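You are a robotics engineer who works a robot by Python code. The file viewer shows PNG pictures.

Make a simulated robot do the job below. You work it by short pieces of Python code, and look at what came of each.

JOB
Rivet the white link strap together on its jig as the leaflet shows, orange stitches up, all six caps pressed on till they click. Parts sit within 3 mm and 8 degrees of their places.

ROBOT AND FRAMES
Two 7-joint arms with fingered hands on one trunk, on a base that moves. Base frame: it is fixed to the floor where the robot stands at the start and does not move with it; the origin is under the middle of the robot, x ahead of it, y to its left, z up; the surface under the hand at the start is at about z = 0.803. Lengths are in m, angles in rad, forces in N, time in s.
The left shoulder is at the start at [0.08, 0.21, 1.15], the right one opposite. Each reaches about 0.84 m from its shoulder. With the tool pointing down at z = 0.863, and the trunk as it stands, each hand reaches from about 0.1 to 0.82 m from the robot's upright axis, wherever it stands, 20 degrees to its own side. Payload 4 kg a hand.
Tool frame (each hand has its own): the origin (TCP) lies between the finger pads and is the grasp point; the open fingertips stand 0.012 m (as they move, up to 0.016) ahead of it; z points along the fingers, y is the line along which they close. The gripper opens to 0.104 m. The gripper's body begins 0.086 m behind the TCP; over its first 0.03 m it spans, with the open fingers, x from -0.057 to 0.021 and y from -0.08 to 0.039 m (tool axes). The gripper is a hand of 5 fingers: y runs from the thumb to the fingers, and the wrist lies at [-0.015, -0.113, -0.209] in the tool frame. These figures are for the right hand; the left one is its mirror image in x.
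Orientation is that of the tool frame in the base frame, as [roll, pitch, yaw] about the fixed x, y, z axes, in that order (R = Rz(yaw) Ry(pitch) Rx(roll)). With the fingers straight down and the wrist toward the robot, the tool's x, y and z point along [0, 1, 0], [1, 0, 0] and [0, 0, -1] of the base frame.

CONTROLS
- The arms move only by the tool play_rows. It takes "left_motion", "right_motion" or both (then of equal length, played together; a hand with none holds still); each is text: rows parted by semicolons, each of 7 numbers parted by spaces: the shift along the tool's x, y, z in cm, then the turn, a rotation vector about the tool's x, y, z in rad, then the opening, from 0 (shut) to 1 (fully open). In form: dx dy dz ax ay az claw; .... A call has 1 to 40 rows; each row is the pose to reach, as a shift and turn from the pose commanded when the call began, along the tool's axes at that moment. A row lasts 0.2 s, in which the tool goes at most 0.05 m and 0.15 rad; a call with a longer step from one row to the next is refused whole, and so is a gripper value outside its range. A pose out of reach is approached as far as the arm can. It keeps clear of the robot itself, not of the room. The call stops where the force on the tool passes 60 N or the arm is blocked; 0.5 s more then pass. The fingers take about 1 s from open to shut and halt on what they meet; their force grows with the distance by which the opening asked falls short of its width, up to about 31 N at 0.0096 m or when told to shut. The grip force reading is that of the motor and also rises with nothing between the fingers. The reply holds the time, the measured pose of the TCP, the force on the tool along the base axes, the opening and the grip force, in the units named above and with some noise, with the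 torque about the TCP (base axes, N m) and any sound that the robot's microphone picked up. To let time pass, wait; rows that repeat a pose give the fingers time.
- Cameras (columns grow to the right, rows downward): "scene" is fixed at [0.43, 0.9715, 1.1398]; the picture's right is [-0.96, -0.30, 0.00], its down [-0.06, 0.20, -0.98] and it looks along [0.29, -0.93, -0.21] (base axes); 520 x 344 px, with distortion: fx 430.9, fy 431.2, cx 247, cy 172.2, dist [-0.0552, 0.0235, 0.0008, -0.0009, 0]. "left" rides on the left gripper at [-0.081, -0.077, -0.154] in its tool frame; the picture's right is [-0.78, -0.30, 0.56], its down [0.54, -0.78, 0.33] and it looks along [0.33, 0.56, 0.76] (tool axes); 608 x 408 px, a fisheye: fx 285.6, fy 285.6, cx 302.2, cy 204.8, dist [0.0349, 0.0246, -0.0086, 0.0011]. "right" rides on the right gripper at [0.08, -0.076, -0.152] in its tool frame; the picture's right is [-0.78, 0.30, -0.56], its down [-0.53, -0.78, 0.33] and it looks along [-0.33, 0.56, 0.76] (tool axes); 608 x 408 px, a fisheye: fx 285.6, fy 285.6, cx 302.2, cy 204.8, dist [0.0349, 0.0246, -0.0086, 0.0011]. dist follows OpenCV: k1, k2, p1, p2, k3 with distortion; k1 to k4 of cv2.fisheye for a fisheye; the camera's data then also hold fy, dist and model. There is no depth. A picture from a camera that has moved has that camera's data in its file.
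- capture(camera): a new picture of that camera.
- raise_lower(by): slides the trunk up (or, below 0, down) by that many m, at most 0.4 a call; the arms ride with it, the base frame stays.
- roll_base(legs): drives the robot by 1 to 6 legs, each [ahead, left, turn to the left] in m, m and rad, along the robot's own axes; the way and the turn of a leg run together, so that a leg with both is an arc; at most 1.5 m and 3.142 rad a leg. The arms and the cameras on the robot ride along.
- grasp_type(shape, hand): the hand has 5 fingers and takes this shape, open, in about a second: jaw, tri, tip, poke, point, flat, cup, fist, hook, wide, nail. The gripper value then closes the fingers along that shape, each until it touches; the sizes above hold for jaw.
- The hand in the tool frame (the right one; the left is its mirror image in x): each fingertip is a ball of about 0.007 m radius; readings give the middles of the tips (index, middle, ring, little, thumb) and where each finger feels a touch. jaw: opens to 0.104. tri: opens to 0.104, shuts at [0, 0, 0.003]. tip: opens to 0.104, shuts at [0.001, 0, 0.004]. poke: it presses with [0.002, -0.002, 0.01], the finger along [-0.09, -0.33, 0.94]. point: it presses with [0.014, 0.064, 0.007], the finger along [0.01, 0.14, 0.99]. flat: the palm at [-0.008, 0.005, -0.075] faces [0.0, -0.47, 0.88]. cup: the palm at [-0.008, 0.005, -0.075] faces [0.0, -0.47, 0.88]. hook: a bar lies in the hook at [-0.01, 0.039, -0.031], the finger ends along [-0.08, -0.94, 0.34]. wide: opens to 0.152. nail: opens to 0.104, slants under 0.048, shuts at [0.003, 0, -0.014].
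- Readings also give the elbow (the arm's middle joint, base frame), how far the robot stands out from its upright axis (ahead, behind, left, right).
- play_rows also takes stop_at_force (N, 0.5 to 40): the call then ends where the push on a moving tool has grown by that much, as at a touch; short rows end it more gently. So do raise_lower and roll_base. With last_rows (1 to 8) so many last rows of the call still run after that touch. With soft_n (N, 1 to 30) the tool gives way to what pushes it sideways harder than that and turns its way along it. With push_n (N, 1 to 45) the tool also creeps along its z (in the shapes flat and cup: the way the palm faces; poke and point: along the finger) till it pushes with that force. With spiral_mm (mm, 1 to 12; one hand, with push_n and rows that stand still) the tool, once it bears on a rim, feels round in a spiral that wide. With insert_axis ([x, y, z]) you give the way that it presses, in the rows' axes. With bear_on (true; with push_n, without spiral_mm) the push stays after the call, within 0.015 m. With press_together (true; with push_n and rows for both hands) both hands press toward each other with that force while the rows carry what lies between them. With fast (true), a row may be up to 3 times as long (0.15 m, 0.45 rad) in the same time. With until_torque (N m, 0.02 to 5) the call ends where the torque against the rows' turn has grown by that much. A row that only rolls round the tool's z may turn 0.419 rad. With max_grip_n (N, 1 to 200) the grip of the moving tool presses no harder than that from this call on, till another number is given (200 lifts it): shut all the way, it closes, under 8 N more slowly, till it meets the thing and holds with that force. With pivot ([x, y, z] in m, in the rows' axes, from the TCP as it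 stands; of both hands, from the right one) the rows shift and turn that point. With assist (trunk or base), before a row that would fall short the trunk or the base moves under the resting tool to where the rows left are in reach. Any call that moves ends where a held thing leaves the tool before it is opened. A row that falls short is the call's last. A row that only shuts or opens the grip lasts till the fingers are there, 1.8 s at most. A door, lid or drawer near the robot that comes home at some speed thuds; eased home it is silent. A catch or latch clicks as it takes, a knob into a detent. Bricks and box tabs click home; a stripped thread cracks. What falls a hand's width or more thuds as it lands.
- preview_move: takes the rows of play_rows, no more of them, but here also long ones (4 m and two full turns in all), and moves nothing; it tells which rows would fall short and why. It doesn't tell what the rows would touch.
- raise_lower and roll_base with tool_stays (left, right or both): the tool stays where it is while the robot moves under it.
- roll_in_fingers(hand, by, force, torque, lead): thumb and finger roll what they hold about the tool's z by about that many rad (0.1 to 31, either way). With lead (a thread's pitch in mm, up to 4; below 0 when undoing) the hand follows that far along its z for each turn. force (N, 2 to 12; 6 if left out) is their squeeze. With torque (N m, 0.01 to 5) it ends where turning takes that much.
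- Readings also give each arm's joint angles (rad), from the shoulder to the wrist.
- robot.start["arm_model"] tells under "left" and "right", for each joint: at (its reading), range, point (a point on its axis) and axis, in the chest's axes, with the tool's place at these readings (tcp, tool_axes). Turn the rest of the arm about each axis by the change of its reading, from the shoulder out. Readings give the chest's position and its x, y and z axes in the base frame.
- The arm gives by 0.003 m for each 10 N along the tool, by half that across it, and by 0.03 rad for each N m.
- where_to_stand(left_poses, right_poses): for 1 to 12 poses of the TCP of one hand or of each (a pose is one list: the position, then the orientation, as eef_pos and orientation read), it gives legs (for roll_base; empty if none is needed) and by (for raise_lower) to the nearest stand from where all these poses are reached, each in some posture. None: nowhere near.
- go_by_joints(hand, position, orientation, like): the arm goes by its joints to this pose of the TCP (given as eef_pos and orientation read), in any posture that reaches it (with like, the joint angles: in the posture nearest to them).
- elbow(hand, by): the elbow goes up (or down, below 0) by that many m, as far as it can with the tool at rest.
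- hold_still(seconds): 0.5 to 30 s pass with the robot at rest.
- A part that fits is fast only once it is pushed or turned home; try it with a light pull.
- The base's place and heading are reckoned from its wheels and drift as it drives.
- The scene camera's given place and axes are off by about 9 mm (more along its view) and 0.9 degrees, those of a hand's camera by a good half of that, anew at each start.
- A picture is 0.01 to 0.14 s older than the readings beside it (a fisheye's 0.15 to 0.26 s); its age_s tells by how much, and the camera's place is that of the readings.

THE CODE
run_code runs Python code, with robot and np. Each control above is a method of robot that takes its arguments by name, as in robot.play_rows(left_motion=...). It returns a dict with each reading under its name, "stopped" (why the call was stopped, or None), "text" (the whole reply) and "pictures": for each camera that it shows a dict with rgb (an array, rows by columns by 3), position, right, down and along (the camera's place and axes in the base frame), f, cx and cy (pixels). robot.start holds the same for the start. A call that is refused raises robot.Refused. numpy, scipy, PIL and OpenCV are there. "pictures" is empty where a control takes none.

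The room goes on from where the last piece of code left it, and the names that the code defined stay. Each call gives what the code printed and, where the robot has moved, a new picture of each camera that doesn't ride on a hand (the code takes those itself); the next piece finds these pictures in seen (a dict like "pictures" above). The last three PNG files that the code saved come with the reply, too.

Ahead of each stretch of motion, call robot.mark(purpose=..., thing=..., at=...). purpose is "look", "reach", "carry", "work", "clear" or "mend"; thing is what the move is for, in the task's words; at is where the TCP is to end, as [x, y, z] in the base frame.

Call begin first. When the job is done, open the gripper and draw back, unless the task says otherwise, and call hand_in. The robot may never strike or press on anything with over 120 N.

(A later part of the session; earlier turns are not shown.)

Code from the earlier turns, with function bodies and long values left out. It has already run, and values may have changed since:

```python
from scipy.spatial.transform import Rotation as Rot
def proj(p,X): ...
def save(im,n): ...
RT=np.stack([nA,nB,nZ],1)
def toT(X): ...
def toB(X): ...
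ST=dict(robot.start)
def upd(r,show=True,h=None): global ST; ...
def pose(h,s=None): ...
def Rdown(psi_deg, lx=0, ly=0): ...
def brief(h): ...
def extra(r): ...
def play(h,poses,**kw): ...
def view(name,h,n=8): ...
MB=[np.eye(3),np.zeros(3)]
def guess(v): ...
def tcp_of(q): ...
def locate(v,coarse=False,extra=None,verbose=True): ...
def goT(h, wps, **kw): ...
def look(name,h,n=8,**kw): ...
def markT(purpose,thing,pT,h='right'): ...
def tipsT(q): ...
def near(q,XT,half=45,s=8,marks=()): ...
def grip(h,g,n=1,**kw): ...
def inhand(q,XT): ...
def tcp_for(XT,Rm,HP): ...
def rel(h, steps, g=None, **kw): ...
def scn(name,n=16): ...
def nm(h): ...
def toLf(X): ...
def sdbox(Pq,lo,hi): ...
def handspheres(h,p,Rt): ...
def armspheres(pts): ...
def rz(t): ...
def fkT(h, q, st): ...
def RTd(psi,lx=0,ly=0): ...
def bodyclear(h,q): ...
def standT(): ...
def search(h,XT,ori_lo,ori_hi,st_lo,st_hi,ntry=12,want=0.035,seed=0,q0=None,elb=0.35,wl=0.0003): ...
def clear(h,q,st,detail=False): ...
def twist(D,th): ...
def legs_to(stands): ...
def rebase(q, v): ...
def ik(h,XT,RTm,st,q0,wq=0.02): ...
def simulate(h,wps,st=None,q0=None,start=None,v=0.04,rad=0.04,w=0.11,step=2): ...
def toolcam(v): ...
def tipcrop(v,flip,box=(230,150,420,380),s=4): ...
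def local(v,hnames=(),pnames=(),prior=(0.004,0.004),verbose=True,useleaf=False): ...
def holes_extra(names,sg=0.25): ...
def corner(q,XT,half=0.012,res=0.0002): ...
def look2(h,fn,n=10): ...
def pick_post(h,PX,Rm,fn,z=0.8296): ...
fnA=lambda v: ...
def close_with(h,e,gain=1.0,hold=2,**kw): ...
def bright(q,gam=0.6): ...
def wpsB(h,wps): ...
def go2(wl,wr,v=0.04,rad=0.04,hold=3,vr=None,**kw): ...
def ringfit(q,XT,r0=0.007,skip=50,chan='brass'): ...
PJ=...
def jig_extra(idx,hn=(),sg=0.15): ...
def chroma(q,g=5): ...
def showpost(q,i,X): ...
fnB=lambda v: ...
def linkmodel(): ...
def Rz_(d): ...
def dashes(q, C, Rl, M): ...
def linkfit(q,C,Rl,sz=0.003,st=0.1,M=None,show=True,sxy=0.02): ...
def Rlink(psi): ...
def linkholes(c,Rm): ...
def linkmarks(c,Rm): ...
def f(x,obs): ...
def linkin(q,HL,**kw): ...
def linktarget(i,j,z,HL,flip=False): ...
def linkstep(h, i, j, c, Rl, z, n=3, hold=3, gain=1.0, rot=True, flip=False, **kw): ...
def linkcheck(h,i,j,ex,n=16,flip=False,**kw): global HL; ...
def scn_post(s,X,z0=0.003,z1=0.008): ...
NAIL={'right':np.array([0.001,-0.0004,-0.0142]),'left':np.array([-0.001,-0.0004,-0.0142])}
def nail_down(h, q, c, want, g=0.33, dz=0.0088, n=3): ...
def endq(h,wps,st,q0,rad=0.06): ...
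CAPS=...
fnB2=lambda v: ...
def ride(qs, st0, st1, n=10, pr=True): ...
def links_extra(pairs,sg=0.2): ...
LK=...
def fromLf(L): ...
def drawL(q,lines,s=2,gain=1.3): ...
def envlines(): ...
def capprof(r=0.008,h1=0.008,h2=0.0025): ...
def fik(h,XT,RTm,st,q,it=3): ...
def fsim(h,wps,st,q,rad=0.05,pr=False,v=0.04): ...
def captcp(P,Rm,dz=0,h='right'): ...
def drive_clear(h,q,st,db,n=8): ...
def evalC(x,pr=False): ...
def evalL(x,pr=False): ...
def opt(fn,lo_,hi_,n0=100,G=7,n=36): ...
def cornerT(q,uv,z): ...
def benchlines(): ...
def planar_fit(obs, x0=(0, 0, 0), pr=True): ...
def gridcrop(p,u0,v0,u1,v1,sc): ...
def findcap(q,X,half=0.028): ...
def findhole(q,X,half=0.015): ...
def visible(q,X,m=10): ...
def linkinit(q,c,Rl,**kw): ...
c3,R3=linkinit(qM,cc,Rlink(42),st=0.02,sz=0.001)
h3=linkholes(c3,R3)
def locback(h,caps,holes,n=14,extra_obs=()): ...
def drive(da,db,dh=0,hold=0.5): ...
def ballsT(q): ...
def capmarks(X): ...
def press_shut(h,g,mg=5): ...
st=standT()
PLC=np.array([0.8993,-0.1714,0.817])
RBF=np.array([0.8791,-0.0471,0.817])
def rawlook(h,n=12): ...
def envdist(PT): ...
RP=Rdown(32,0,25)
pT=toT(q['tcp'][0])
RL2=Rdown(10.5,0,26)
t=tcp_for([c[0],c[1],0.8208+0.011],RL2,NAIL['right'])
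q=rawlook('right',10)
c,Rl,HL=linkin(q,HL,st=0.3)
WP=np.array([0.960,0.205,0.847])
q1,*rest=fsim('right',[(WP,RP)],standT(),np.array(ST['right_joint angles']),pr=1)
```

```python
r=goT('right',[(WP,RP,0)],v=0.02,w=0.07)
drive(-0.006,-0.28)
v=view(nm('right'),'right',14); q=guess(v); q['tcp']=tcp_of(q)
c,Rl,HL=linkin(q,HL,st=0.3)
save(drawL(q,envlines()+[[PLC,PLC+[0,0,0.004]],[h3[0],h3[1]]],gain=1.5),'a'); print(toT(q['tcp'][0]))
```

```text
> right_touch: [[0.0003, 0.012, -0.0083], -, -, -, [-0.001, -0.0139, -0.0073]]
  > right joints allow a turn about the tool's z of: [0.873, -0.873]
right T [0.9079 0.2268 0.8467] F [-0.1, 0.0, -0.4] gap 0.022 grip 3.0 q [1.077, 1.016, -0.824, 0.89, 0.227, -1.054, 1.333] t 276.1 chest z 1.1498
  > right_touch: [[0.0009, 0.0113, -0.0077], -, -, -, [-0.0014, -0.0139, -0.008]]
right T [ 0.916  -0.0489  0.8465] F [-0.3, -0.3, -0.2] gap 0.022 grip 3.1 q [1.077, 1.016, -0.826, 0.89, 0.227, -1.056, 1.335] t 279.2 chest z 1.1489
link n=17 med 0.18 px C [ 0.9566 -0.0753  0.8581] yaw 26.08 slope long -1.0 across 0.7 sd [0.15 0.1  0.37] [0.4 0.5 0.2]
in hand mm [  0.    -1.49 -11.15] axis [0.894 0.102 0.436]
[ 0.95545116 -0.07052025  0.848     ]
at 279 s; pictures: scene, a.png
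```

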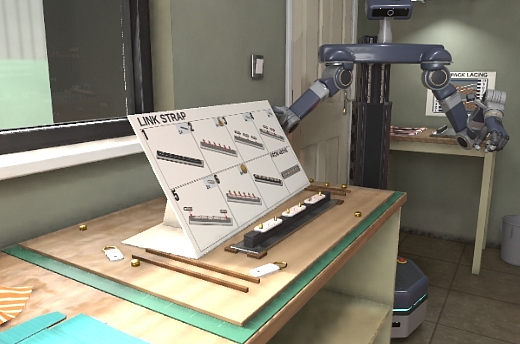

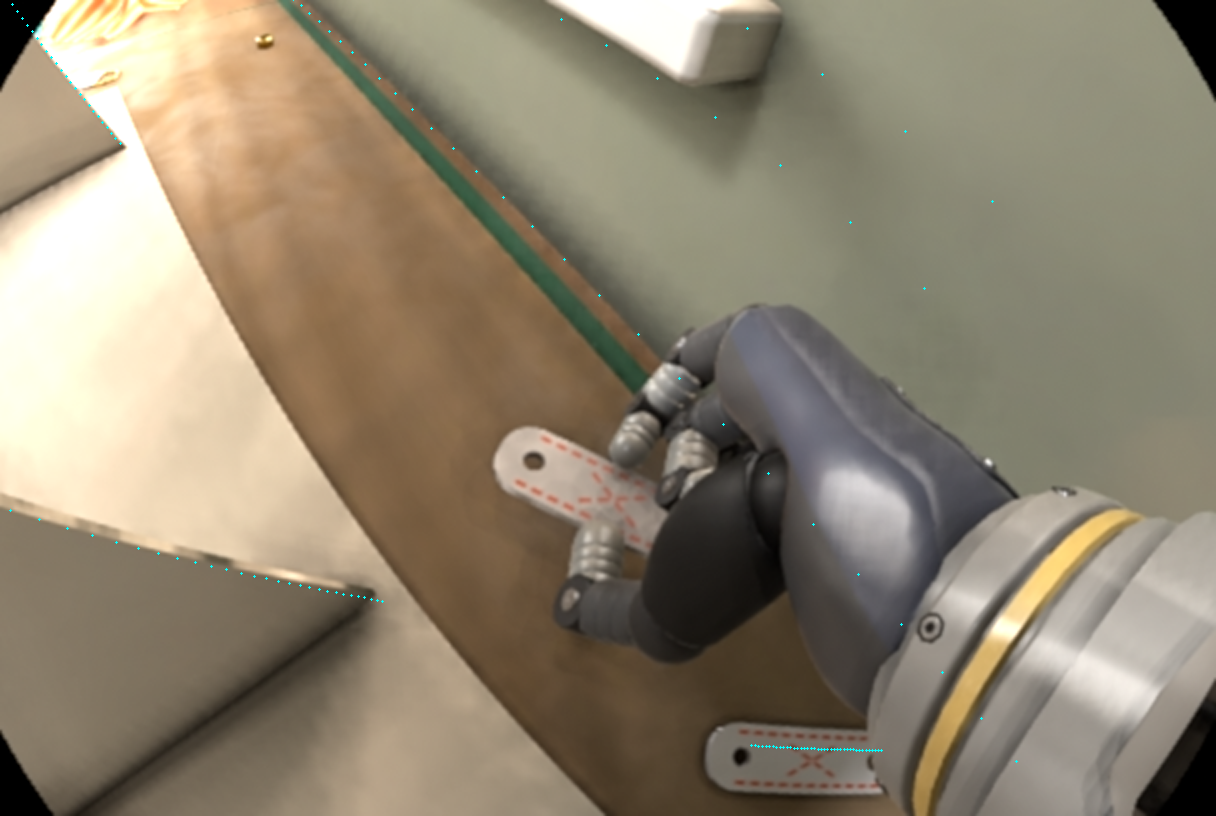

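```python
planar_fit([(v,h3[0],findhole(q,h3[0],0.012)),(v,RBF,(187,297)),(v,CAPS['C4']+[0,0,0.005],proj(q,toB(findcap(q,CAPS['C4'])+[0,0,0.005])))])
q=guess(v); pT=toT(tcp_of(q)[0]); print(pT)
drive(0.947-pT[0],-0.205,hold=0)
st=standT(); print(st)
def rob2T(st,f,l,z): p=st[:2]+rz(st[2])[:2,:2]@[f,l]; return np.array([p[0],p[1],z])
HLr=HL
def evalS(x,pr=False):
    a,b,H,f,l,psr,ly3=x; S=np.array([a,b,np.radians(H),st[3]]); q0=np.array(ST['right_joint angles'])
    qa,m0,e0,b0,l0=fsim('right',[([0.78,-0.34,0.87],Rdown(np.degrees(st[2])+psr-35,0,26)),(rob2T(st,f,l,0.90),Rdown(np.degrees(st[2])+psr,0,26))],st,q0,pr=pr*3)
    t,Rm=linktarget(1,2,0.85,HLr); qb,m1,e1,b1,l1=fsim('right',[(t+[-0.01,-0.02,0.04],Rm),(t,Rm)],S,qa,pr=pr*2)
    R3_=Rdown(41.5,0,ly3); t3=tcp_for([c3[0],c3[1],0.8208],R3_,NAIL['right'])
    qc,m2,e2,b2,l2=fsim('right',[(t+[-0.01,-0.03,0.05],Rm),([0.64,-0.22,0.88],Rdown(25,0,18)),([0.85,-0.28,0.865],R3_),(t3+[-0.005,-0.01,0.03],R3_),(t3,R3_)],S,qb,rad=0.07,pr=pr*2)
    t,Rm=linktarget(3,4,0.85,(np.array([0,-0.001,-0.0105]),Rot.from_euler('y',-12,degrees=True).as_matrix()@np.diag([1,1,1.])@np.array([[1,0,0],[0,-1,0],[0,0,-1]])))
    qd,m3,e3,b3,l3=fsim('right',[(t3+[-0.005,-0.01,0.03],R3_),([0.85,-0.28,0.865],R3_),([0.64,-0.22,0.88],Rdown(25,0,14)),(t+[-0.01,-0.02,0.04],Rm),(t,Rm)],S,qc,rad=0.07,pr=pr*2)
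    cab=sdbox(np.array([[a,b,0.3]]),[0.446,-0.30,0],[1.2,1.8,0.8])[0]-0.27
    ms=np.minimum([m0,m1,m2,m3],0.04); l=min(l1,l2,l3); e=max(e0,e1,e2,e3)
    if pr: print(ms,l,e,cab,min(b0,b1,b2,b3))
    return ms.min()+0.2*ms.mean()-3*e+min(0,min(b0,b1,b2,b3)-0.03)+0.1*min(0,l-0.45)+min(0,cab-0.02),qa
xS=opt(evalS,np.array([0.08,-0.4,25,0.40,-0.28,-50,0]),np.array([0.17,-0.15,60,0.50,-0.15,-25,18]),n0=50,G=5,n=24)
evalS(xS,1)
```

```text
numpy/_core/fromnumeric.py:3860: RuntimeWarning: Mean of empty slice.
  return _methods._mean(a, axis=axis, dtype=dtype,
numpy/_core/_methods.py:144: RuntimeWarning: invalid value encountered in divide
  ret = ret.dtype.type(ret / rcount)
Traceback (most recent call last):
  File "code190", line 1, in <module>
    planar_fit([(v,h3[0],findhole(q,h3[0],0.012)),(v,RBF,(187,297)),(v,CAPS['C4']+[0,0,0.005],proj(q,toB(findcap(q,CAPS['C4'])+[0,0,0.005])))])
                                                                                                         ~~~~~~~^^^^^^^^^^^^^^
  File "code165", line 6, in findcap
    for it in range(2): X=fitsil(q,X,CP,half=22)
                          ~~~~~~^^^^^^^^^^^^^^^^
  File "code26", line 20, in fitsil
    m=sil(q,X0,nZ,prof(*free) if free is not None else prof,u0,v0,2*half); w*=cv2.dilate((m>0.2).astype(np.uint8),np.ones((9,9),np.uint8))
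                                                                           ^^^^^^^^^^^^^^^^^^^^^^^^^^^^^^^^^^^^^^^^^^^^^^^^^^^^^^^^^^^^^^^
ValueError: operands could not be broadcast together with shapes (0,44) (44,44) (0,44)
at 279 s; pictures: none, as the robot has not moved
```

```python
planar_fit([(v,h3[0],findhole(q,h3[0],0.012)),(v,RBF,(187,297)),(v,CAPS['C4']+[0,0,0.005],(132,20))])
q=guess(v); pT=toT(tcp_of(q)[0]); print(pT)
assert abs(pT[0]-0.96)<0.012
drive(0.947-pT[0],-0.205,hold=0)
st=standT(); print(st)
def rob2T(st,f,l,z): p=st[:2]+rz(st[2])[:2,:2]@[f,l]; return np.array([p[0],p[1],z])
HLr=HL
HL0=(np.array([0,-0.001,-0.0105]),Rot.from_euler('y',-12,degrees=True).as_matrix()@np.array([[1,0,0],[0,-1,0],[0,0,-1.]])); print(HL0[1],HLr[1])
def evalS(x,pr=False):
    a,b,H,f,l,psr,ly3=x; S=np.array([a,b,np.radians(H),st[3]]); q0=np.array(ST['right_joint angles'])
    qa,m0,e0,b0,l0=fsim('right',[([0.78,-0.34,0.87],Rdown(np.degrees(st[2])+psr-35,0,26)),(rob2T(st,f,l,0.90),Rdown(np.degrees(st[2])+psr,0,26))],st,q0,pr=pr*3)
    t,Rm=linktarget(1,2,0.85,HLr); qb,m1,e1,b1,l1=fsim('right',[(t+[-0.01,-0.02,0.04],Rm),(t,Rm)],S,qa,pr=pr*2)
    R3_=Rdown(41.5,0,ly3); t3=tcp_for([c3[0],c3[1],0.8208],R3_,NAIL['right'])
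    qc,m2,e2,b2,l2=fsim('right',[(t+[-0.01,-0.03,0.05],Rm),([0.62,-0.24,0.88],Rdown(25,0,18)),([0.85,-0.28,0.865],R3_),(t3+[-0.005,-0.01,0.03],R3_),(t3,R3_)],S,qb,rad=0.07,pr=pr*2)
    t,Rm=linktarget(3,4,0.85,HL0)
    qd,m3,e3,b3,l3=fsim('right',[(t3+[-0.005,-0.01,0.03],R3_),([0.85,-0.28,0.865],R3_),([0.62,-0.24,0.88],Rdown(25,0,14)),(t+[-0.01,-0.02,0.04],Rm),(t,Rm)],S,qc,rad=0.07,pr=pr*2)
    cab=sdbox(np.array([[a,b,0.3]]),[0.446,-0.30,0],[1.2,1.8,0.8])[0]-0.27
    ms=np.minimum([m0,m1,m2,m3],0.04); l=min(l1,l2,l3); e=max(e0,e1,e2,e3)
    if pr: print(ms,l,e,cab,min(b0,b1,b2,b3))
    return ms.min()+0.2*ms.mean()-3*e+min(0,min(b0,b1,b2,b3)-0.03)+0.1*min(0,l-0.45)+min(0,cab-0.02),qa
xS=opt(evalS,np.array([0.08,-0.4,25,0.40,-0.28,-50,0]),np.array([0.17,-0.15,60,0.50,-0.15,-25,18]),n0=50,G=5,n=24)
evalS(xS,1)
```

```text
shift [ 0.0113 -0.0029] turn deg 0.45 res [[-0.2, -0.7], [-0.1, 1.0], [0.3, -0.4]] stand [ 0.6804 -0.8933  2.1207  1.1504] 121.5
[ 0.96035542 -0.07121422  0.848     ]
  > right_touch: [[0.0002, 0.0118, -0.0081], -, -, -, [-0.001, -0.0143, -0.0082]]
right T [ 0.913  -0.25    0.8457] F [-0.8, 1.4, -0.7] gap 0.022 grip 3.7 q [1.077, 1.016, -0.826, 0.89, 0.227, -1.054, 1.335] t 281.4 chest z 1.1495
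[ 0.6671802  -1.09651327  2.11523352  1.151     ]
[[ 0.9781476   0.          0.20791169]
 [ 0.         -1.          0.        ]
 [ 0.20791169  0.         -0.9781476 ]] [[ 0.89407144  0.10028286  0.43655424]
 [ 0.10199278 -0.99459225  0.01958913]
 [ 0.43615791  0.0270113  -0.89946465]]
0.0009 [0.149, -0.237, 33.326, 0.485, -0.182, -37.101, 0.509]
0 [ 0.944 -0.275  0.851] e 0.0000 body 0.133 0.027 arm5-wall (table 0.051) [ 1.08  1.01 -0.83  0.92  0.23 -1.07  1.33] elb [ 0.95 -0.72  0.98]
3 [ 0.854 -0.311  0.862] e 0.0000 body 0.126 0.036 arm5-wall (table 0.066) [ 1.08  0.9  -0.88  1.21  0.22 -1.19  1.33] elb [ 0.94 -0.73  0.95]
6 [ 0.76  -0.365  0.873] e 0.0000 body 0.117 0.048 arm5-wall (table 0.094) [ 1.07  0.8  -0.96  1.49  0.22 -1.31  1.31] elb [ 0.92 -0.75  0.93]
9 [ 0.687 -0.45   0.883] e 0.0000 body 0.107 0.056 arm5-wall (table 0.155) [ 1.11  0.67 -1.06  1.8   0.22 -1.42  1.25] elb [ 0.92 -0.78  0.91]
12 [ 0.615 -0.536  0.894] e 0.0000 body 0.099 0.071 arm5-wall (table 0.229) [ 1.06  0.58 -1.18  2.02  0.19 -1.52  1.25] elb [ 0.9  -0.79  0.9 ]
15 [ 0.572 -0.588  0.9  ] e 0.0000 body 0.094 0.085 arm5-wall (table 0.277) [ 0.97  0.56 -1.24  2.1   0.17 -1.58  1.28] elb [ 0.89 -0.79  0.89]
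0 [ 0.653 -0.116  0.9  ] e 0.0000 body 0.094 0.061 hand8-panel (table 0.098) [ 0.94  0.57 -1.23  2.09  0.16 -1.58  1.3 ] elb [ 0.47 -0.44  0.9 ]
2 [ 0.643 -0.059  0.896] e 0.0000 body 0.090 0.065 hand8-panel (table 0.086) [ 0.69  0.65 -1.2   1.98  0.12 -1.59  1.44] elb [ 0.5  -0.41  0.91]
4 [0.629 0.013 0.892] e 0.0000 body 0.081 0.067 arm5-table (table 0.067) [ 0.42  0.76 -1.14  1.8   0.11 -1.58  1.58] elb [ 0.53 -0.35  0.93]
6 [0.616 0.084 0.888] e 0.0000 body 0.071 0.074 hand8-panel (table 0.075) [ 0.17  0.86 -1.09  1.57  0.13 -1.52  1.67] elb [ 0.54 -0.3   0.95]
8 [0.603 0.156 0.883] e 0.0000 body 0.059 0.079 hand8-panel (table 0.082) [-0.05  0.98 -1.05  1.3   0.15 -1.43  1.72] elb [ 0.54 -0.24  0.98]
10 [0.596 0.217 0.865] e 0.0000 body 0.046 0.071 hand8-panel (table 0.063) [-0.24  1.07 -1.03  0.98  0.18 -1.27  1.75] elb [ 0.52 -0.19  1.  ]
12 [0.602 0.231 0.84 ] e 0.0000 body 0.042 0.052 hand8-panel (table 0.039) [-0.29  1.07 -1.03  0.85  0.17 -1.18  1.76] elb [ 0.51 -0.18  1.  ]
0 [0.601 0.227 0.846] e 0.0000 body 0.043 0.057 hand8-panel (table 0.045) [-0.27  1.07 -1.03  0.89  0.17 -1.2   1.76] elb [ 0.51 -0.19  1.  ]
2 [0.594 0.188 0.886] e 0.0000 body 0.053 0.085 hand8-panel (table 0.085) [-0.15  1.04 -1.03  1.17  0.18 -1.38  1.71] elb [ 0.53 -0.21  0.99]
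4 [0.598 0.114 0.888] e 0.0000 body 0.068 0.086 arm5-table (table 0.086) [ 0.1   0.91 -1.09  1.5   0.19 -1.47  1.59] elb [ 0.54 -0.28  0.96]
6 [0.603 0.038 0.886] e 0.0000 body 0.081 0.070 arm5-table (table 0.070) [ 0.38  0.79 -1.16  1.77  0.21 -1.5   1.43] elb [ 0.54 -0.35  0.93]
8 [ 0.607 -0.039  0.885] e 0.0000 body 0.093 0.087 hand8-panel (table 0.087) [ 0.71  0.67 -1.25  1.98  0.26 -1.49  1.2 ] elb [ 0.51 -0.41  0.91]
10 [ 0.612 -0.115  0.883] e 0.0000 body 0.100 0.087 hand8-panel (table 0.086) [ 1.11  0.57 -1.36  2.13  0.39 -1.47  0.91] elb [ 0.46 -0.47  0.9 ]
12 [ 0.619 -0.19   0.881] e 0.0000 body 0.102 0.086 hand8-panel (table 0.085) [ 1.52  0.54 -1.45  2.2   0.6  -1.45  0.59] elb [ 0.4  -0.51  0.89]
14 [ 0.654 -0.24   0.878] e 0.0000 body 0.113 0.070 hand8-panel (table 0.083) [ 1.61  0.65 -1.36  2.09  0.82 -1.4   0.36] elb [ 0.41 -0.53  0.91]
16 [ 0.723 -0.258  0.873] e 0.0000 body 0.129 0.049 hand8-panel (table 0.080) [ 1.45  0.82 -1.25  1.84  0.93 -1.32  0.19] elb [ 0.46 -0.55  0.94]
18 [ 0.799 -0.27   0.868] e 0.0000 body 0.139 0.064 hand5-panel (table 0.076) [ 1.28  0.97 -1.18  1.53  1.02 -1.22 -0.03] elb [ 0.5  -0.54  0.97]
20 [ 0.87  -0.263  0.859] e 0.0000 body 0.140 0.071 hand14-panel (table 0.067) [ 1.08  1.08 -1.13  1.2   1.09 -1.12 -0.22] elb [ 0.55 -0.51  1.  ]
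22 [ 0.935 -0.229  0.844] e 0.0000 body 0.132 0.020 hand14-panel (table 0.052) [ 0.82  1.19 -1.07  0.76  1.18 -1.   -0.37] elb [ 0.59 -0.45  1.03]
24 [ 0.97  -0.202  0.814] e 0.0000 body 0.119 0.024 hand7-wall (table 0.022) [ 0.58  1.26 -0.99  0.32  1.28 -0.88 -0.6 ] elb [ 0.61 -0.39  1.05]
25 [ 0.971 -0.2    0.807] e 0.0000 body 0.118 0.023 hand7-wall (table 0.015) [ 0.56  1.26 -0.98  0.28  1.3  -0.87 -0.63] elb [ 0.61 -0.38  1.05]
0 [ 0.97  -0.203  0.814] e 0.0000 body 0.119 0.024 hand7-wall (table 0.022) [ 0.58  1.26 -0.99  0.33  1.28 -0.88 -0.59] elb [ 0.61 -0.39  1.05]
2 [ 0.933 -0.23   0.845] e 0.0000 body 0.132 0.021 hand14-panel (table 0.053) [ 0.83  1.19 -1.08  0.78  1.18 -1.   -0.37] elb [ 0.59 -0.45  1.03]
4 [ 0.865 -0.264  0.86 ] e 0.0000 body 0.141 0.075 hand14-panel (table 0.068) [ 1.1   1.08 -1.15  1.22  1.09 -1.12 -0.2 ] elb [ 0.55 -0.52  1.  ]
6 [ 0.791 -0.269  0.869] e 0.0000 body 0.140 0.060 hand5-panel (table 0.077) [ 1.3   0.97 -1.21  1.58  1.   -1.22  0.01] elb [ 0.5  -0.54  0.97]
8 [ 0.712 -0.256  0.874] e 0.0000 body 0.130 0.048 hand8-panel (table 0.081) [ 1.47  0.82 -1.29  1.9   0.88 -1.32  0.25] elb [ 0.45 -0.55  0.94]
10 [ 0.644 -0.233  0.878] e 0.0000 body 0.115 0.073 hand8-panel (table 0.084) [ 1.59  0.67 -1.42  2.14  0.73 -1.42  0.45] elb [ 0.41 -0.54  0.91]
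12 [ 0.614 -0.175  0.88 ] e 0.0000 body 0.109 0.089 hand8-panel (table 0.086) [ 1.34  0.61 -1.46  2.21  0.45 -1.53  0.79] elb [ 0.44 -0.5   0.9 ]
14 [ 0.607 -0.096  0.88 ] e 0.0000 body 0.099 0.090 hand8-panel (table 0.086) [ 0.83  0.67 -1.32  2.08  0.24 -1.66  1.14] elb [ 0.5  -0.43  0.91]
16 [ 0.599 -0.017  0.88 ] e 0.0000 body 0.083 0.072 arm5-table (table 0.072) [ 0.4   0.79 -1.19  1.84  0.18 -1.75  1.4 ] elb [ 0.54 -0.35  0.93]
18 [0.592 0.063 0.88 ] e 0.0000 body 0.066 0.089 arm5-table (table 0.086) [ 0.06  0.93 -1.08  1.53  0.17 -1.77  1.59] elb [ 0.54 -0.27  0.96]
20 [0.598 0.105 0.847] e 0.0000 body 0.057 0.068 hand8-panel (table 0.053) [-0.07  0.96 -1.07  1.28  0.16 -1.65  1.66] elb [ 0.53 -0.24  0.97]
21 [0.599 0.108 0.84 ] e 0.0000 body 0.056 0.063 hand8-panel (table 0.046) [-0.07  0.95 -1.07  1.26  0.15 -1.62  1.66] elb [ 0.53 -0.24  0.97]
[0.02697603 0.04       0.01729292 0.01696679] 0.23859923726353838 3.6216073943185273e-06 0.026512007994050624 0.04200388951677711
at 281 s; pictures: scene
```

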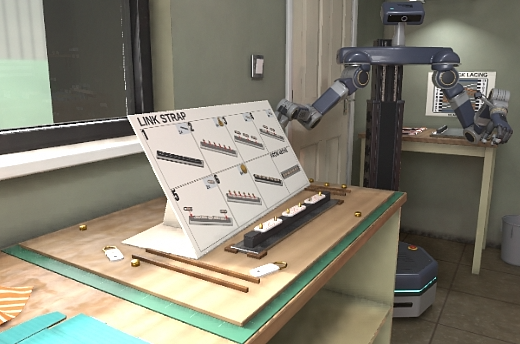

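```python
def evalS(x,pr=False):
    a,b,H,f,l,psr,ly3=x; S=np.array([a,b,np.radians(H),st[3]]); q0=np.array(ST['right_joint angles'])
    qa,m0,e0,b0,l0=fsim('right',[([0.78,-0.34,0.87],Rdown(np.degrees(st[2])+psr-35,0,26)),(rob2T(st,f,l,0.90),Rdown(np.degrees(st[2])+psr,0,26))],st,q0,pr=pr*4)
    t,Rm=linktarget(3,4,0.85,HLr); qb,m1,e1,b1,l1=fsim('right',[(t+[-0.01,-0.02,0.04],Rm),(t,Rm)],S,qa,pr=pr*3)
    R3_=Rdown(41.5,0,ly3); t3=tcp_for([c3[0],c3[1],0.8208],R3_,NAIL['right'])
    qc,m2,e2,b2,l2=fsim('right',[(t+[-0.01,-0.03,0.05],Rm),([0.62,-0.25,0.88],Rdown(25,0,18)),([0.93,-0.28,0.85],R3_),(t3+[0,-0.005,0.022],R3_),(t3,R3_)],S,qb,rad=0.07,pr=pr*2)
    cab=sdbox(np.array([[a,b,0.3]]),[0.446,-0.30,0],[1.2,1.8,0.8])[0]-0.27
    ms=np.minimum([m1,m2],0.04); l=min(l1,l2); e=max(e0,e1,e2); D=clear('right',qa,S); ms=np.r_[ms,min(0.04,D.min()-0.04)]
    if pr: print(ms,l,e,cab,min(b0,b1,b2))
    return ms.min()+0.2*ms.mean()-3*e+min(0,min(b0,b1,b2)-0.03)+0.1*min(0,l-0.5)+min(0,cab-0.03),qa
xS=opt(evalS,np.array([0.10,-0.48,20,0.42,-0.28,-50,0]),np.array([0.22,-0.25,60,0.56,-0.12,-25,12]),n0=60,G=6,n=24)
_,qa=evalS(xS,1)
S3=np.array([xS[0],xS[1],np.radians(xS[2]),st[3]])
ride({'left':np.array(ST['left_joint angles']),'right':qa},st,S3,n=8)
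```

```text
0.0178 [0.19, -0.48, 52.604, 0.553, -0.126, -34.732, 3.929]
0 [ 0.944 -0.275  0.851] e 0.0000 body 0.133 0.027 arm5-wall (table 0.051) [ 1.08  1.01 -0.83  0.92  0.23 -1.07  1.33] elb [ 0.95 -0.72  0.98]
4 [ 0.819 -0.325  0.866] e 0.0000 body 0.123 0.039 arm5-wall (table 0.073) [ 1.08  0.87 -0.91  1.3   0.24 -1.21  1.29] elb [ 0.93 -0.74  0.95]
8 [ 0.693 -0.405  0.879] e 0.0000 body 0.112 0.059 arm5-wall (table 0.120) [ 1.03  0.76 -1.01  1.62  0.24 -1.35  1.29] elb [ 0.91 -0.75  0.93]
12 [ 0.573 -0.495  0.891] e 0.0000 body 0.103 0.091 arm5-wall (table 0.193) [ 0.85  0.72 -1.1   1.8   0.21 -1.47  1.35] elb [ 0.88 -0.74  0.92]
16 [ 0.489 -0.558  0.9  ] e 0.0000 body 0.095 0.130 arm5-wall (table 0.249) [ 0.63  0.76 -1.13  1.82  0.22 -1.51  1.43] elb [ 0.84 -0.72  0.93]
0 [ 0.624 -0.109  0.899] e 0.0000 body 0.094 0.083 hand8-panel (table 0.098) [ 0.6   0.78 -1.13  1.8   0.21 -1.51  1.45] elb [ 0.6  -0.5   0.93]
3 [ 0.607 -0.01   0.89 ] e 0.0000 body 0.078 0.087 hand8-panel (table 0.088) [ 0.22  0.94 -1.05  1.4   0.15 -1.47  1.69] elb [ 0.6  -0.41  0.97]
6 [0.593 0.097 0.866] e 0.0000 body 0.054 0.082 hand8-panel (table 0.065) [-0.18  1.15 -0.98  0.75  0.15 -1.27  1.85] elb [ 0.54 -0.31  1.02]
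8 [0.599 0.111 0.84 ] e 0.0000 body 0.049 0.063 hand8-panel (table 0.039) [-0.25  1.16 -0.98  0.57  0.15 -1.15  1.86] elb [ 0.53 -0.3   1.02]
0 [0.598 0.107 0.847] e 0.0000 body 0.051 0.067 hand8-panel (table 0.046) [-0.23  1.16 -0.98  0.63  0.15 -1.18  1.86] elb [ 0.53 -0.31  1.02]
2 [0.592 0.067 0.886] e 0.0000 body 0.062 0.095 hand8-panel (table 0.085) [-0.08  1.1  -0.99  0.98  0.14 -1.4   1.82] elb [ 0.56 -0.33  1.01]
4 [ 0.598 -0.01   0.887] e 0.0000 body 0.076 0.095 hand8-panel (table 0.088) [ 0.17  0.96 -1.05  1.38  0.14 -1.52  1.7 ] elb [ 0.59 -0.4   0.97]
6 [ 0.605 -0.089  0.885] e 0.0000 body 0.087 0.092 hand8-panel (table 0.087) [ 0.44  0.81 -1.13  1.7   0.15 -1.58  1.54] elb [ 0.6  -0.46  0.94]
8 [ 0.612 -0.167  0.882] e 0.0000 body 0.096 0.090 hand8-panel (table 0.086) [ 0.76  0.68 -1.24  1.96  0.17 -1.6   1.33] elb [ 0.59 -0.54  0.91]
10 [ 0.634 -0.232  0.879] e 0.0000 body 0.103 0.081 hand8-panel (table 0.083) [ 1.12  0.59 -1.33  2.1   0.27 -1.55  1.06] elb [ 0.56 -0.6   0.9 ]
12 [ 0.695 -0.257  0.873] e 0.0000 body 0.114 0.057 hand8-panel (table 0.078) [ 1.24  0.68 -1.28  1.99  0.46 -1.44  0.83] elb [ 0.57 -0.62  0.91]
14 [ 0.773 -0.265  0.865] e 0.0000 body 0.126 0.062 hand5-panel (table 0.072) [ 1.22  0.82 -1.2   1.73  0.63 -1.3   0.61] elb [ 0.6  -0.63  0.94]
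16 [ 0.852 -0.272  0.858] e 0.0000 body 0.135 0.091 hand14-panel (table 0.065) [ 1.15  0.96 -1.14  1.43  0.78 -1.18  0.36] elb [ 0.63 -0.62  0.97]
18 [ 0.924 -0.269  0.848] e 0.0000 body 0.137 0.066 hand7-wall (table 0.056) [ 1.02  1.09 -1.09  1.06  0.93 -1.05  0.09] elb [ 0.66 -0.59  1.  ]
20 [ 0.966 -0.212  0.831] e 0.0000 body 0.127 0.025 hand7-wall (table 0.039) [ 0.73  1.2  -1.03  0.6   1.02 -0.9  -0.05] elb [ 0.68 -0.51  1.03]
22 [ 0.97  -0.199  0.807] e 0.0000 body 0.122 0.021 hand7-wall (table 0.015) [ 0.65  1.2  -1.01  0.45  1.05 -0.83 -0.12] elb [ 0.67 -0.49  1.03]
[0.04       0.02052553 0.04      ] 0.4061816235738791 3.6552242001280793e-07 0.043301044521236676 0.049177101915618956
[ 0.667 -1.097] 121 base 0.532 | l [ 0.24 -0.82  0.89] 0.514 arm0-wall (table 0.557) | r [ 0.49 -0.56  0.9 ] 0.130 arm5-wall (table 0.249)
[ 0.571 -1.057] 113 base 0.492 | l [ 0.19 -0.72  0.89] 0.614 arm0-wall (table 0.490) | r [ 0.48 -0.5   0.9 ] 0.172 arm5-wall (table 0.200)
[ 0.483 -1.004] 104 base 0.439 | l [ 0.15 -0.62  0.89] 0.588 arm12-table (table 0.428) | r [ 0.47 -0.44  0.9 ] 0.212 arm5-wall (table 0.155)
[ 0.403 -0.939] 95 base 0.375 | l [ 0.14 -0.51  0.89] 0.531 arm12-table (table 0.373) | r [ 0.48 -0.38  0.9 ] 0.250 arm5-wall (table 0.121)
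[ 0.333 -0.862] 87 base 0.308 | l [ 0.13 -0.4   0.89] 0.483 arm12-table (table 0.332) | r [ 0.49 -0.32  0.9 ] 0.235 hand7-panel (table 0.103)
[ 0.276 -0.776] 78 base 0.240 | l [ 0.15 -0.28  0.89] 0.446 arm12-table (table 0.306) | r [ 0.51 -0.26  0.9 ] 0.195 hand10-panel (table 0.098)
[ 0.233 -0.682] 70 base 0.172 | l [ 0.18 -0.18  0.89] 0.423 arm12-table (table 0.273) | r [ 0.54 -0.21  0.9 ] 0.155 hand10-panel (table 0.098)
[ 0.204 -0.583] 61 base 0.106 | l [ 0.23 -0.08  0.89] 0.393 arm12-table (table 0.226) | r [ 0.58 -0.16  0.9 ] 0.119 hand7-panel (table 0.098)
[ 0.19 -0.48] 53 base 0.046 | l [0.29 0.02 0.89] 0.350 arm12-table (table 0.170) | r [ 0.63 -0.12  0.9 ] 0.083 hand8-panel (table 0.098)
at 281 s; pictures: none, as the robot has not moved
```

```python
xS=opt(evalS,np.array([0.12,-0.52,50,0.42,-0.30,-60,0]),np.array([0.24,-0.33,80,0.56,-0.12,-30,10]),n0=60,G=6,n=24)
_,qa=evalS(xS,2)
S3=np.array([xS[0],xS[1],np.radians(xS[2]),st[3]])
ride({'right':qa},st,S3,n=5)
```

```text
0.0204 [0.171, -0.473, 57.408, 0.513, -0.176, -35.81, 1.825]
0 [ 0.944 -0.275  0.851] e 0.0000 body 0.133 0.027 arm5-wall (table 0.051) [ 1.08  1.01 -0.83  0.92  0.23 -1.07  1.33] elb [ 0.95 -0.72  0.98]
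8 [ 0.705 -0.414  0.88 ] e 0.0000 body 0.112 0.053 arm5-wall (table 0.127) [ 1.08  0.73 -1.02  1.67  0.24 -1.36  1.26] elb [ 0.92 -0.76  0.92]
15 [ 0.552 -0.566  0.9  ] e 0.0000 body 0.098 0.091 arm5-wall (table 0.257) [ 0.88  0.64 -1.18  2.    0.22 -1.53  1.3 ] elb [ 0.88 -0.76  0.91]
0 [ 0.595 -0.128  0.899] e 0.0000 body 0.097 0.107 hand7-panel (table 0.098) [ 0.84  0.66 -1.17  1.98  0.21 -1.53  1.33] elb [ 0.57 -0.51  0.91]
6 [0.59  0.072 0.881] e 0.0000 body 0.073 0.093 hand8-panel (table 0.080) [ 0.09  1.04 -0.98  1.09  0.12 -1.41  1.78] elb [ 0.56 -0.33  0.99]
9 [0.599 0.111 0.84 ] e 0.0000 body 0.064 0.063 hand8-panel (table 0.039) [-0.05  1.09 -0.97  0.76  0.11 -1.21  1.84] elb [ 0.53 -0.3   1.  ]
0 [0.598 0.107 0.847] e 0.0000 body 0.065 0.067 hand8-panel (table 0.046) [-0.03  1.09 -0.97  0.8   0.11 -1.24  1.83] elb [ 0.54 -0.31  1.  ]
4 [ 0.598 -0.01   0.887] e 0.0000 body 0.085 0.095 hand8-panel (table 0.088) [ 0.35  0.9  -1.04  1.48  0.12 -1.54  1.64] elb [ 0.58 -0.39  0.96]
8 [ 0.612 -0.167  0.882] e 0.0000 body 0.099 0.090 hand8-panel (table 0.086) [ 0.97  0.61 -1.24  2.02  0.17 -1.59  1.22] elb [ 0.56 -0.53  0.9 ]
12 [ 0.695 -0.257  0.873] e 0.0000 body 0.111 0.057 hand8-panel (table 0.078) [ 1.41  0.64 -1.25  2.    0.48 -1.45  0.7 ] elb [ 0.54 -0.61  0.91]
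16 [ 0.851 -0.272  0.858] e 0.0000 body 0.137 0.089 hand14-panel (table 0.065) [ 1.27  0.94 -1.1   1.42  0.78 -1.19  0.27] elb [ 0.61 -0.6   0.97]
20 [ 0.966 -0.213  0.831] e 0.0000 body 0.134 0.024 hand14-panel (table 0.039) [ 0.85  1.2  -1.    0.6   0.99 -0.91 -0.11] elb [ 0.66 -0.5   1.03]
22 [ 0.971 -0.2    0.807] e 0.0000 body 0.129 0.022 hand7-wall (table 0.015) [ 0.77  1.2  -0.98  0.45  1.02 -0.84 -0.17] elb [ 0.66 -0.47  1.03]
[0.04       0.02197445 0.04      ] 0.41657052365480784 3.4634549676505333e-07 0.05515251869101884 0.06350486462210919
[ 0.667 -1.097] 121 base 0.532 | r [ 0.55 -0.57  0.9 ] 0.091 arm5-wall (table 0.257)
[ 0.516 -1.023] 108 base 0.458 | r [ 0.52 -0.48  0.9 ] 0.174 arm5-wall (table 0.187)
[ 0.386 -0.918] 96 base 0.356 | r [ 0.51 -0.39  0.9 ] 0.250 arm5-wall (table 0.128)
[ 0.281 -0.787] 83 base 0.249 | r [ 0.52 -0.3   0.9 ] 0.206 hand8-panel (table 0.100)
[ 0.208 -0.636] 70 base 0.146 | r [ 0.55 -0.21  0.9 ] 0.153 hand10-panel (table 0.098)
[ 0.171 -0.473] 57 base 0.058 | r [ 0.6  -0.13  0.9 ] 0.107 hand7-panel (table 0.098)
at 281 s; pictures: none, as the robot has not moved
```

```python
Hs=np.degrees(st[2]); psr=-38
wps=[([0.78,-0.34,0.87],Rdown(Hs+psr-35,0,26),0),(rob2T(st,0.51,-0.18,0.90),Rdown(Hs+psr,0,26),0)]
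r=goT('right',wps,v=0.04,w=0.11,rad=0.06)
r=robot.roll_base(legs=legs_to([(0.19,-0.485,60)])); upd(r,False); extra(r); brief('right')
upd(robot.hold_still(seconds=0.5),False)
v=view(nm('right'),'right',12); q=locate(v,coarse=True); save(q['rgb'],'b')
c,Rl,HL=linkin(q,HL,st=0.3)
```

```text
> right_touch: [[0.0003, 0.0125, -0.0074], -, -, -, [-0.0008, -0.0138, -0.0078]]
  > right joints allow a turn about the tool's z of: [1.571, -4.189]
right T [ 0.5358 -0.5602  0.8969] F [0.0, 0.7, -0.1] gap 0.022 grip 2.9 q [0.902, 0.627, -1.192, 2.026, 0.195, -1.557, 1.316] t 285.6 chest z 1.1491
  > right_touch: [[-0.0005, 0.0128, -0.0077], -, -, -, [-0.0008, -0.0144, -0.0084]]
  > cut short: leg 1
right T [ 0.6045 -0.1519  0.8979] F [0.6, -0.5, -0.5] gap 0.0217 grip 3.2 q [0.902, 0.628, -1.192, 2.025, 0.195, -1.555, 1.316] t 290.2 chest z 1.1495
loc n=69 med 0.07 px; tcp T [ 0.6384 -0.1548  0.8994] vs reading mm [-6.3  6.5 -0.3] rot mrad [-1.2  0.5 19.1] sd mm 0.13
link n=18 med 0.15 px C [ 0.6388 -0.1597  0.9092] yaw 14.26 slope long 0.4 across 1.7 sd [0.14 0.06 0.33] [0.4 0.4 0.1]
in hand mm [  0.1   -1.33 -10.86] axis [0.897 0.098 0.43 ]
at 291 s; pictures: scene, b.png
```

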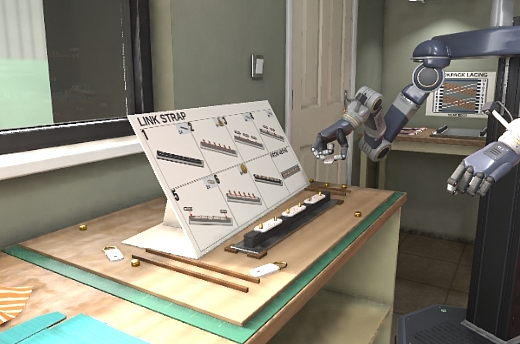

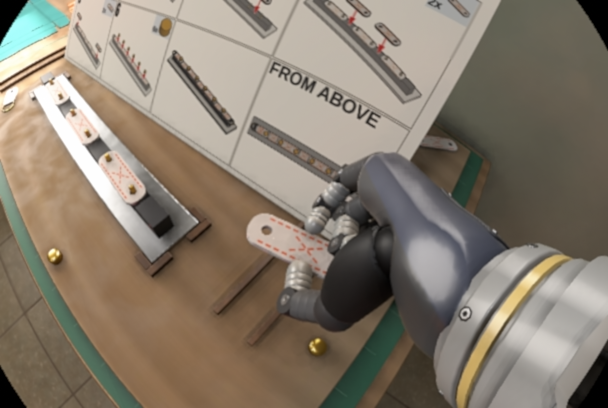

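```python
rebase(q,v); q=look(nm('right'),'right',12)
for (i,j),(cc,Rl_) in LK.items():
    rr=linkfit(q,cc,Rl_,st=0.005,sz=0.0005)
PJ[0][:2]=[0.6029,0.3146]; PJ[1][:2]=[0.6006,0.2550]; PJ[2][:2]=[0.6006,0.1956]; PJ[3][:2]=[0.5983,0.1358]; PJ[4][:2]=[0.5983,0.0762]; PJ[5][:2]=[0.5956,0.0167]
t,Rm=linktarget(3,4,0.866,HL)
wps=[(t+[-0.005,-0.03,0.018],Rm,0),(t,Rm,0)]
q1,*rest=fsim('right',wps+[(t-[0,0,0.017],Rm)],standT(),np.array(ST['right_joint angles']),pr=3)
markT('carry','upper link',t-[0,0,0.016],'right')
r=goT('right',wps,v=0.032,hold=3)
q,c,Rl=linkcheck('right',3,4,None,st=0.2)
s=scn(nm('scene'),16)
save(near(s,c,half=25,s=18,marks=[linkholes(c,Rl)]),'b')
```

```text
MB yaw deg -1.32 tilt [-0.0011  0.0007] t [0.0392 0.0019 0.0015] stand [ 0.2114 -0.4866  1.0075  1.151 ]
loc n=69 med 0.07 px; tcp T [ 0.6384 -0.1548  0.8994] vs reading mm [ 0.  -0.  -0.3] rot mrad [-1.2  0.4  0. ] sd mm 0.13
few dashes 0
few dashes 0
link n=26 med 0.12 px C [0.5969 0.0468 0.8455] yaw -3.24 slope long -0.2 across -0.1 sd [0.08 0.45 0.47] [0.2 0.2 0.1]
0 [ 0.636 -0.148  0.9  ] e 0.0000 body 0.097 0.075 hand10-panel (table 0.099) [ 0.87  0.64 -1.18  2.    0.18 -1.56  1.34] elb [ 0.61 -0.53  0.91]
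3 [ 0.618 -0.05   0.889] e 0.0000 body 0.086 0.080 hand8-panel (table 0.088) [ 0.44  0.81 -1.09  1.65  0.1  -1.56  1.63] elb [ 0.62 -0.43  0.94]
6 [0.598 0.064 0.876] e 0.0000 body 0.067 0.085 hand8-panel (table 0.075) [ 0.02  1.04 -0.99  1.08  0.09 -1.45  1.85] elb [ 0.58 -0.33  0.99]
9 [0.599 0.111 0.839] e 0.0000 body 0.056 0.063 hand8-panel (table 0.039) [-0.15  1.11 -0.97  0.71  0.1  -1.25  1.9 ] elb [ 0.55 -0.3   1.01]
  > left_mean force: [0.14, 0.02, 0.01]
  > right_mean force: [0.25, -0.13, -0.29]
  > right_touch: [[-0.0015, 0.0135, -0.007], -, -, -, [-0.0015, -0.0138, -0.008]]
  > right joints allow a turn about the tool's z of: [0.524, -1.396]
right T [0.5584 0.1139 0.8543] F [0.8, 0.3, 0.5] gap 0.0202 grip 2.7 q [-0.136, 1.124, -0.953, 0.756, 0.096, -1.295, 1.874] t 293.8 chest z 1.1502
loc n=69 med 0.07 px; tcp T [0.598  0.1101 0.8559] vs reading mm [-0.4 -2.1  0.1] rot mrad [-2.2  0.4  0.9] sd mm 0.10
link n=18 med 0.18 px C [0.5976 0.1057 0.8651] yaw 2.52 slope long -1.3 across 1.3 sd [0.19 0.04 0.38] [0.4 0.4 0.2]
in hand mm [  0.06  -0.62 -10.26] axis [0.891 0.058 0.451]
holes minus posts mm [[-1.99, -0.34, 23.09], [0.62, -0.27, 24.45]]
crop origin 245 188 scale 8
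crop origin 280 170 scale 18
at 294 s; pictures: scene, a.png, b.png
```

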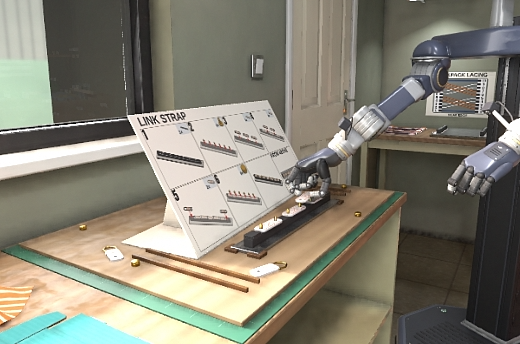

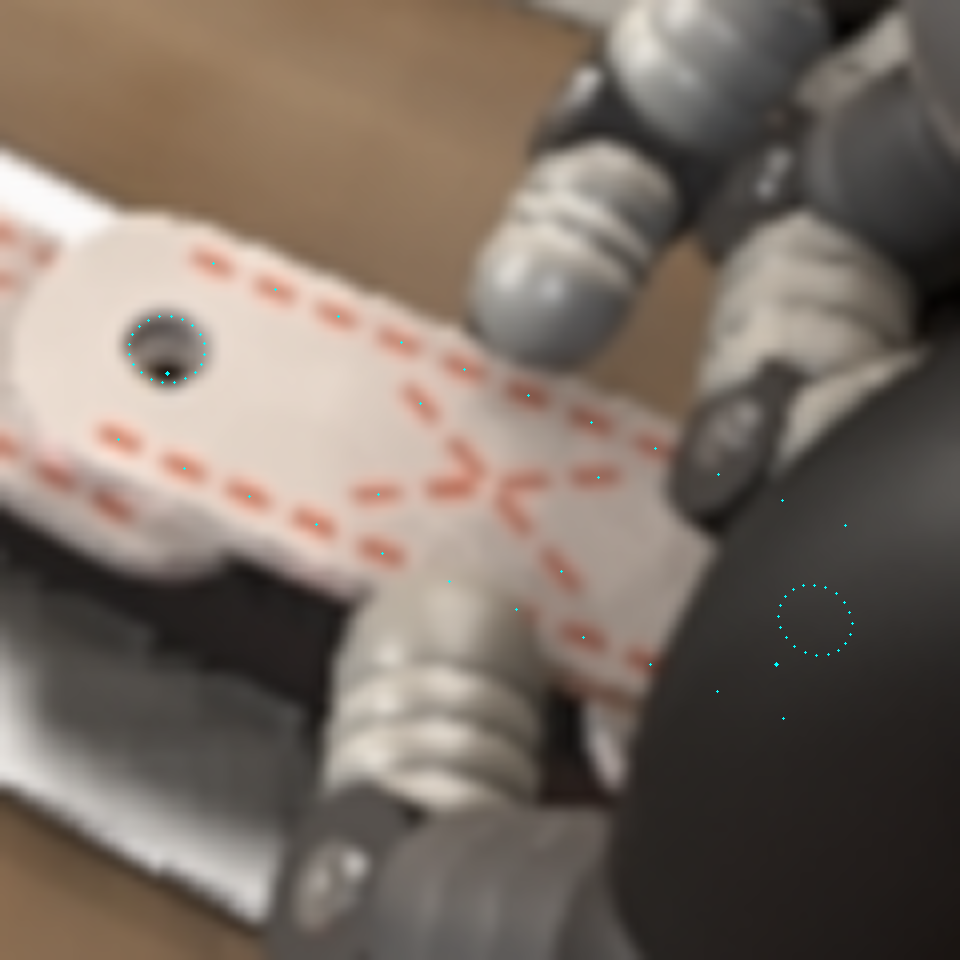

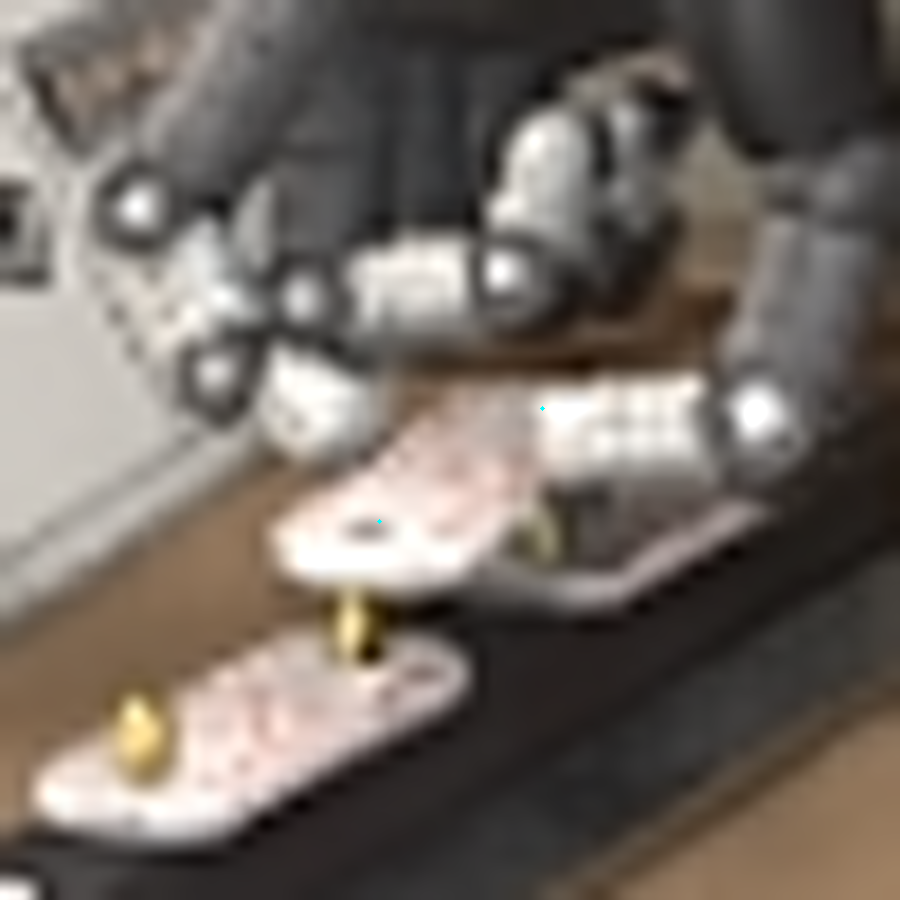

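```python
r=linkstep('right',3,4,c,Rl,0.8612,n=2,hold=2)
q,c,Rl=linkcheck('right',3,4,None,st=0.2)
```

```text
> left_mean force: [-0.25, -0.13, -0.14]
  > right_mean force: [0.4, -0.18, 0.06]
  > right_touch: [[-0.0012, 0.0131, -0.0072], -, -, -, [-0.0017, -0.0124, -0.0078]]
  > right joints allow a turn about the tool's z of: [0.524, -1.571]
right T [0.5591 0.113  0.8499] F [0.1, -0.5, -0.3] gap 0.0202 grip 2.7 q [-0.155, 1.115, -0.965, 0.74, 0.051, -1.306, 1.946] t 294.7 chest z 1.1502
loc n=76 med 0.06 px; tcp T [0.5996 0.1094 0.8515] vs reading mm [ 0.4 -2.   0.1] rot mrad [ 0.1  0.1 -1. ] sd mm 0.09
link n=18 med 0.18 px C [0.5988 0.1045 0.8605] yaw 1.61 slope long -0.6 across -0.8 sd [0.22 0.04 0.42] [0.4 0.4 0.2]
in hand mm [ -0.31  -0.6  -10.27] axis [0.889 0.027 0.457]
holes minus posts mm [[-0.37, -1.53, 18.79], [1.3, -1.51, 19.4]]
crop origin 246 188 scale 8
at 295 s; pictures: scene, a.png
```

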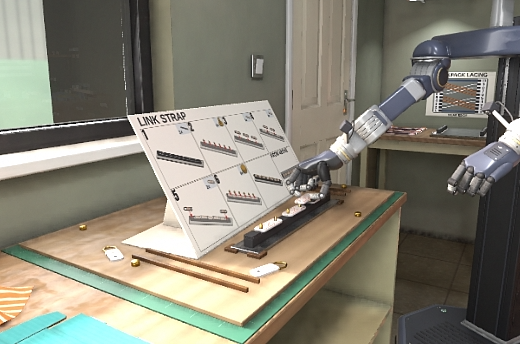

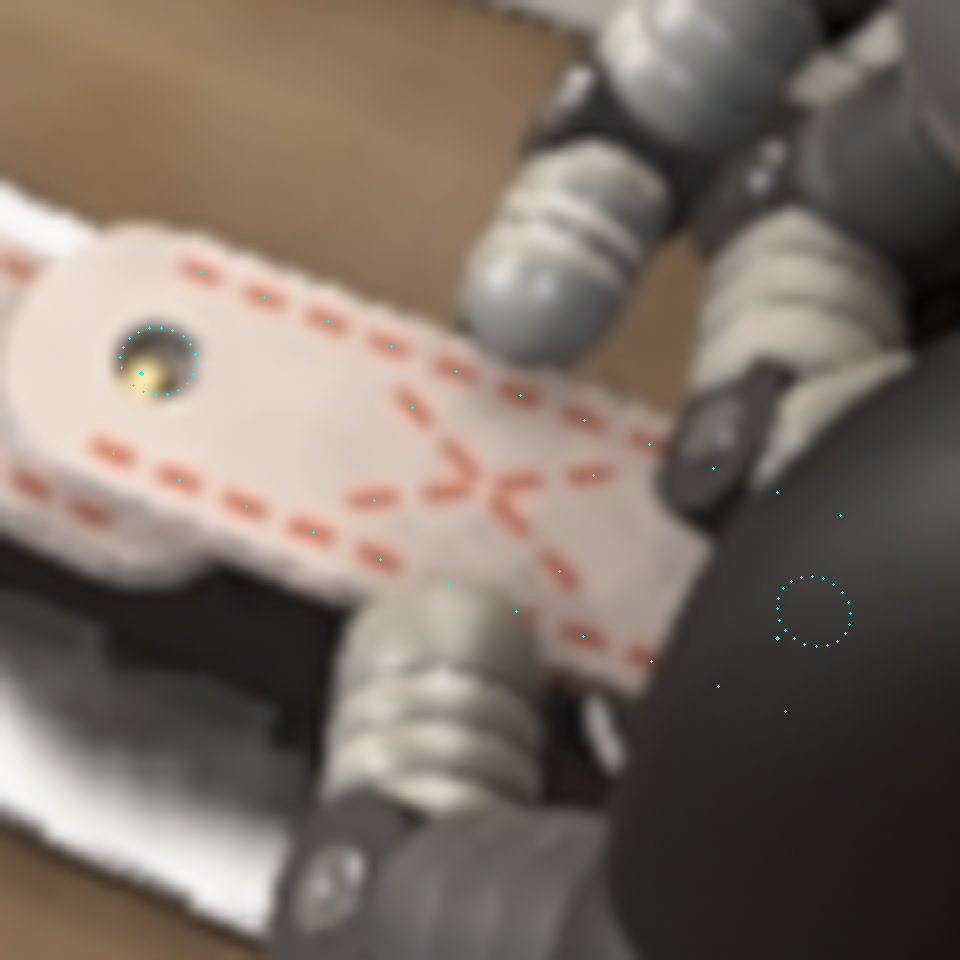

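```python
p0,R0=pose('right'); Mb=MB[0].T@RT; cb=p0+R0@HL[0]; ps=[]
for fl,dz in ((0.6,0),(1,-0.0005),(1,-0.0022),(1,-0.004),(1,-0.0055),(1,-0.0055),(1,-0.0055)):
    dR=rz(np.radians(-2.2)*fl); ps.append((cb+Mb@np.array([-0.0005*fl,0.0014*fl,dz])+dR@(p0-cb),dR@R0,0))
r=play('right',ps)
q,c,Rl=linkcheck('right',3,4,None,st=0.2)
s=scn(nm('scene'),16)
save(near(s,c,half=25,s=18,marks=[linkholes(c,Rl)]),'b')
```

```text
> left_mean force: [-0.14, 0.13, 0.19]
  > right_mean force: [-0.01, 0.21, -0.23]
  > right_touch: [[-0.0012, 0.0129, -0.0071], -, -, -, [-0.0006, -0.0125, -0.0085]]
  > right joints allow a turn about the tool's z of: [0.524, -1.571]
right T [0.5592 0.1146 0.8455] F [-0.6, 0.7, -0.2] gap 0.0203 grip 3.0 q [-0.188, 1.126, -0.958, 0.682, 0.042, -1.307, 1.983] t 296.2 chest z 1.1502
loc n=79 med 0.06 px; tcp T [0.5992 0.1113 0.8467] vs reading mm [-0.1 -1.6 -0.3] rot mrad [-0.1  0.7  1.1] sd mm 0.09
link n=18 med 0.15 px C [0.5979 0.1067 0.8561] yaw -4.27 slope long -1.5 across 0.0 sd [0.19 0.03 0.35] [0.4 0.4 0.2]
in hand mm [  0.09  -0.88 -10.53] axis [0.878 0.091 0.47 ]
holes minus posts mm [[1.85, 0.6, 14.02], [-2.59, 0.79, 15.53]]
crop origin 245 188 scale 8
crop origin 279 173 scale 18
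at 296 s; pictures: scene, a.png, b.png
```

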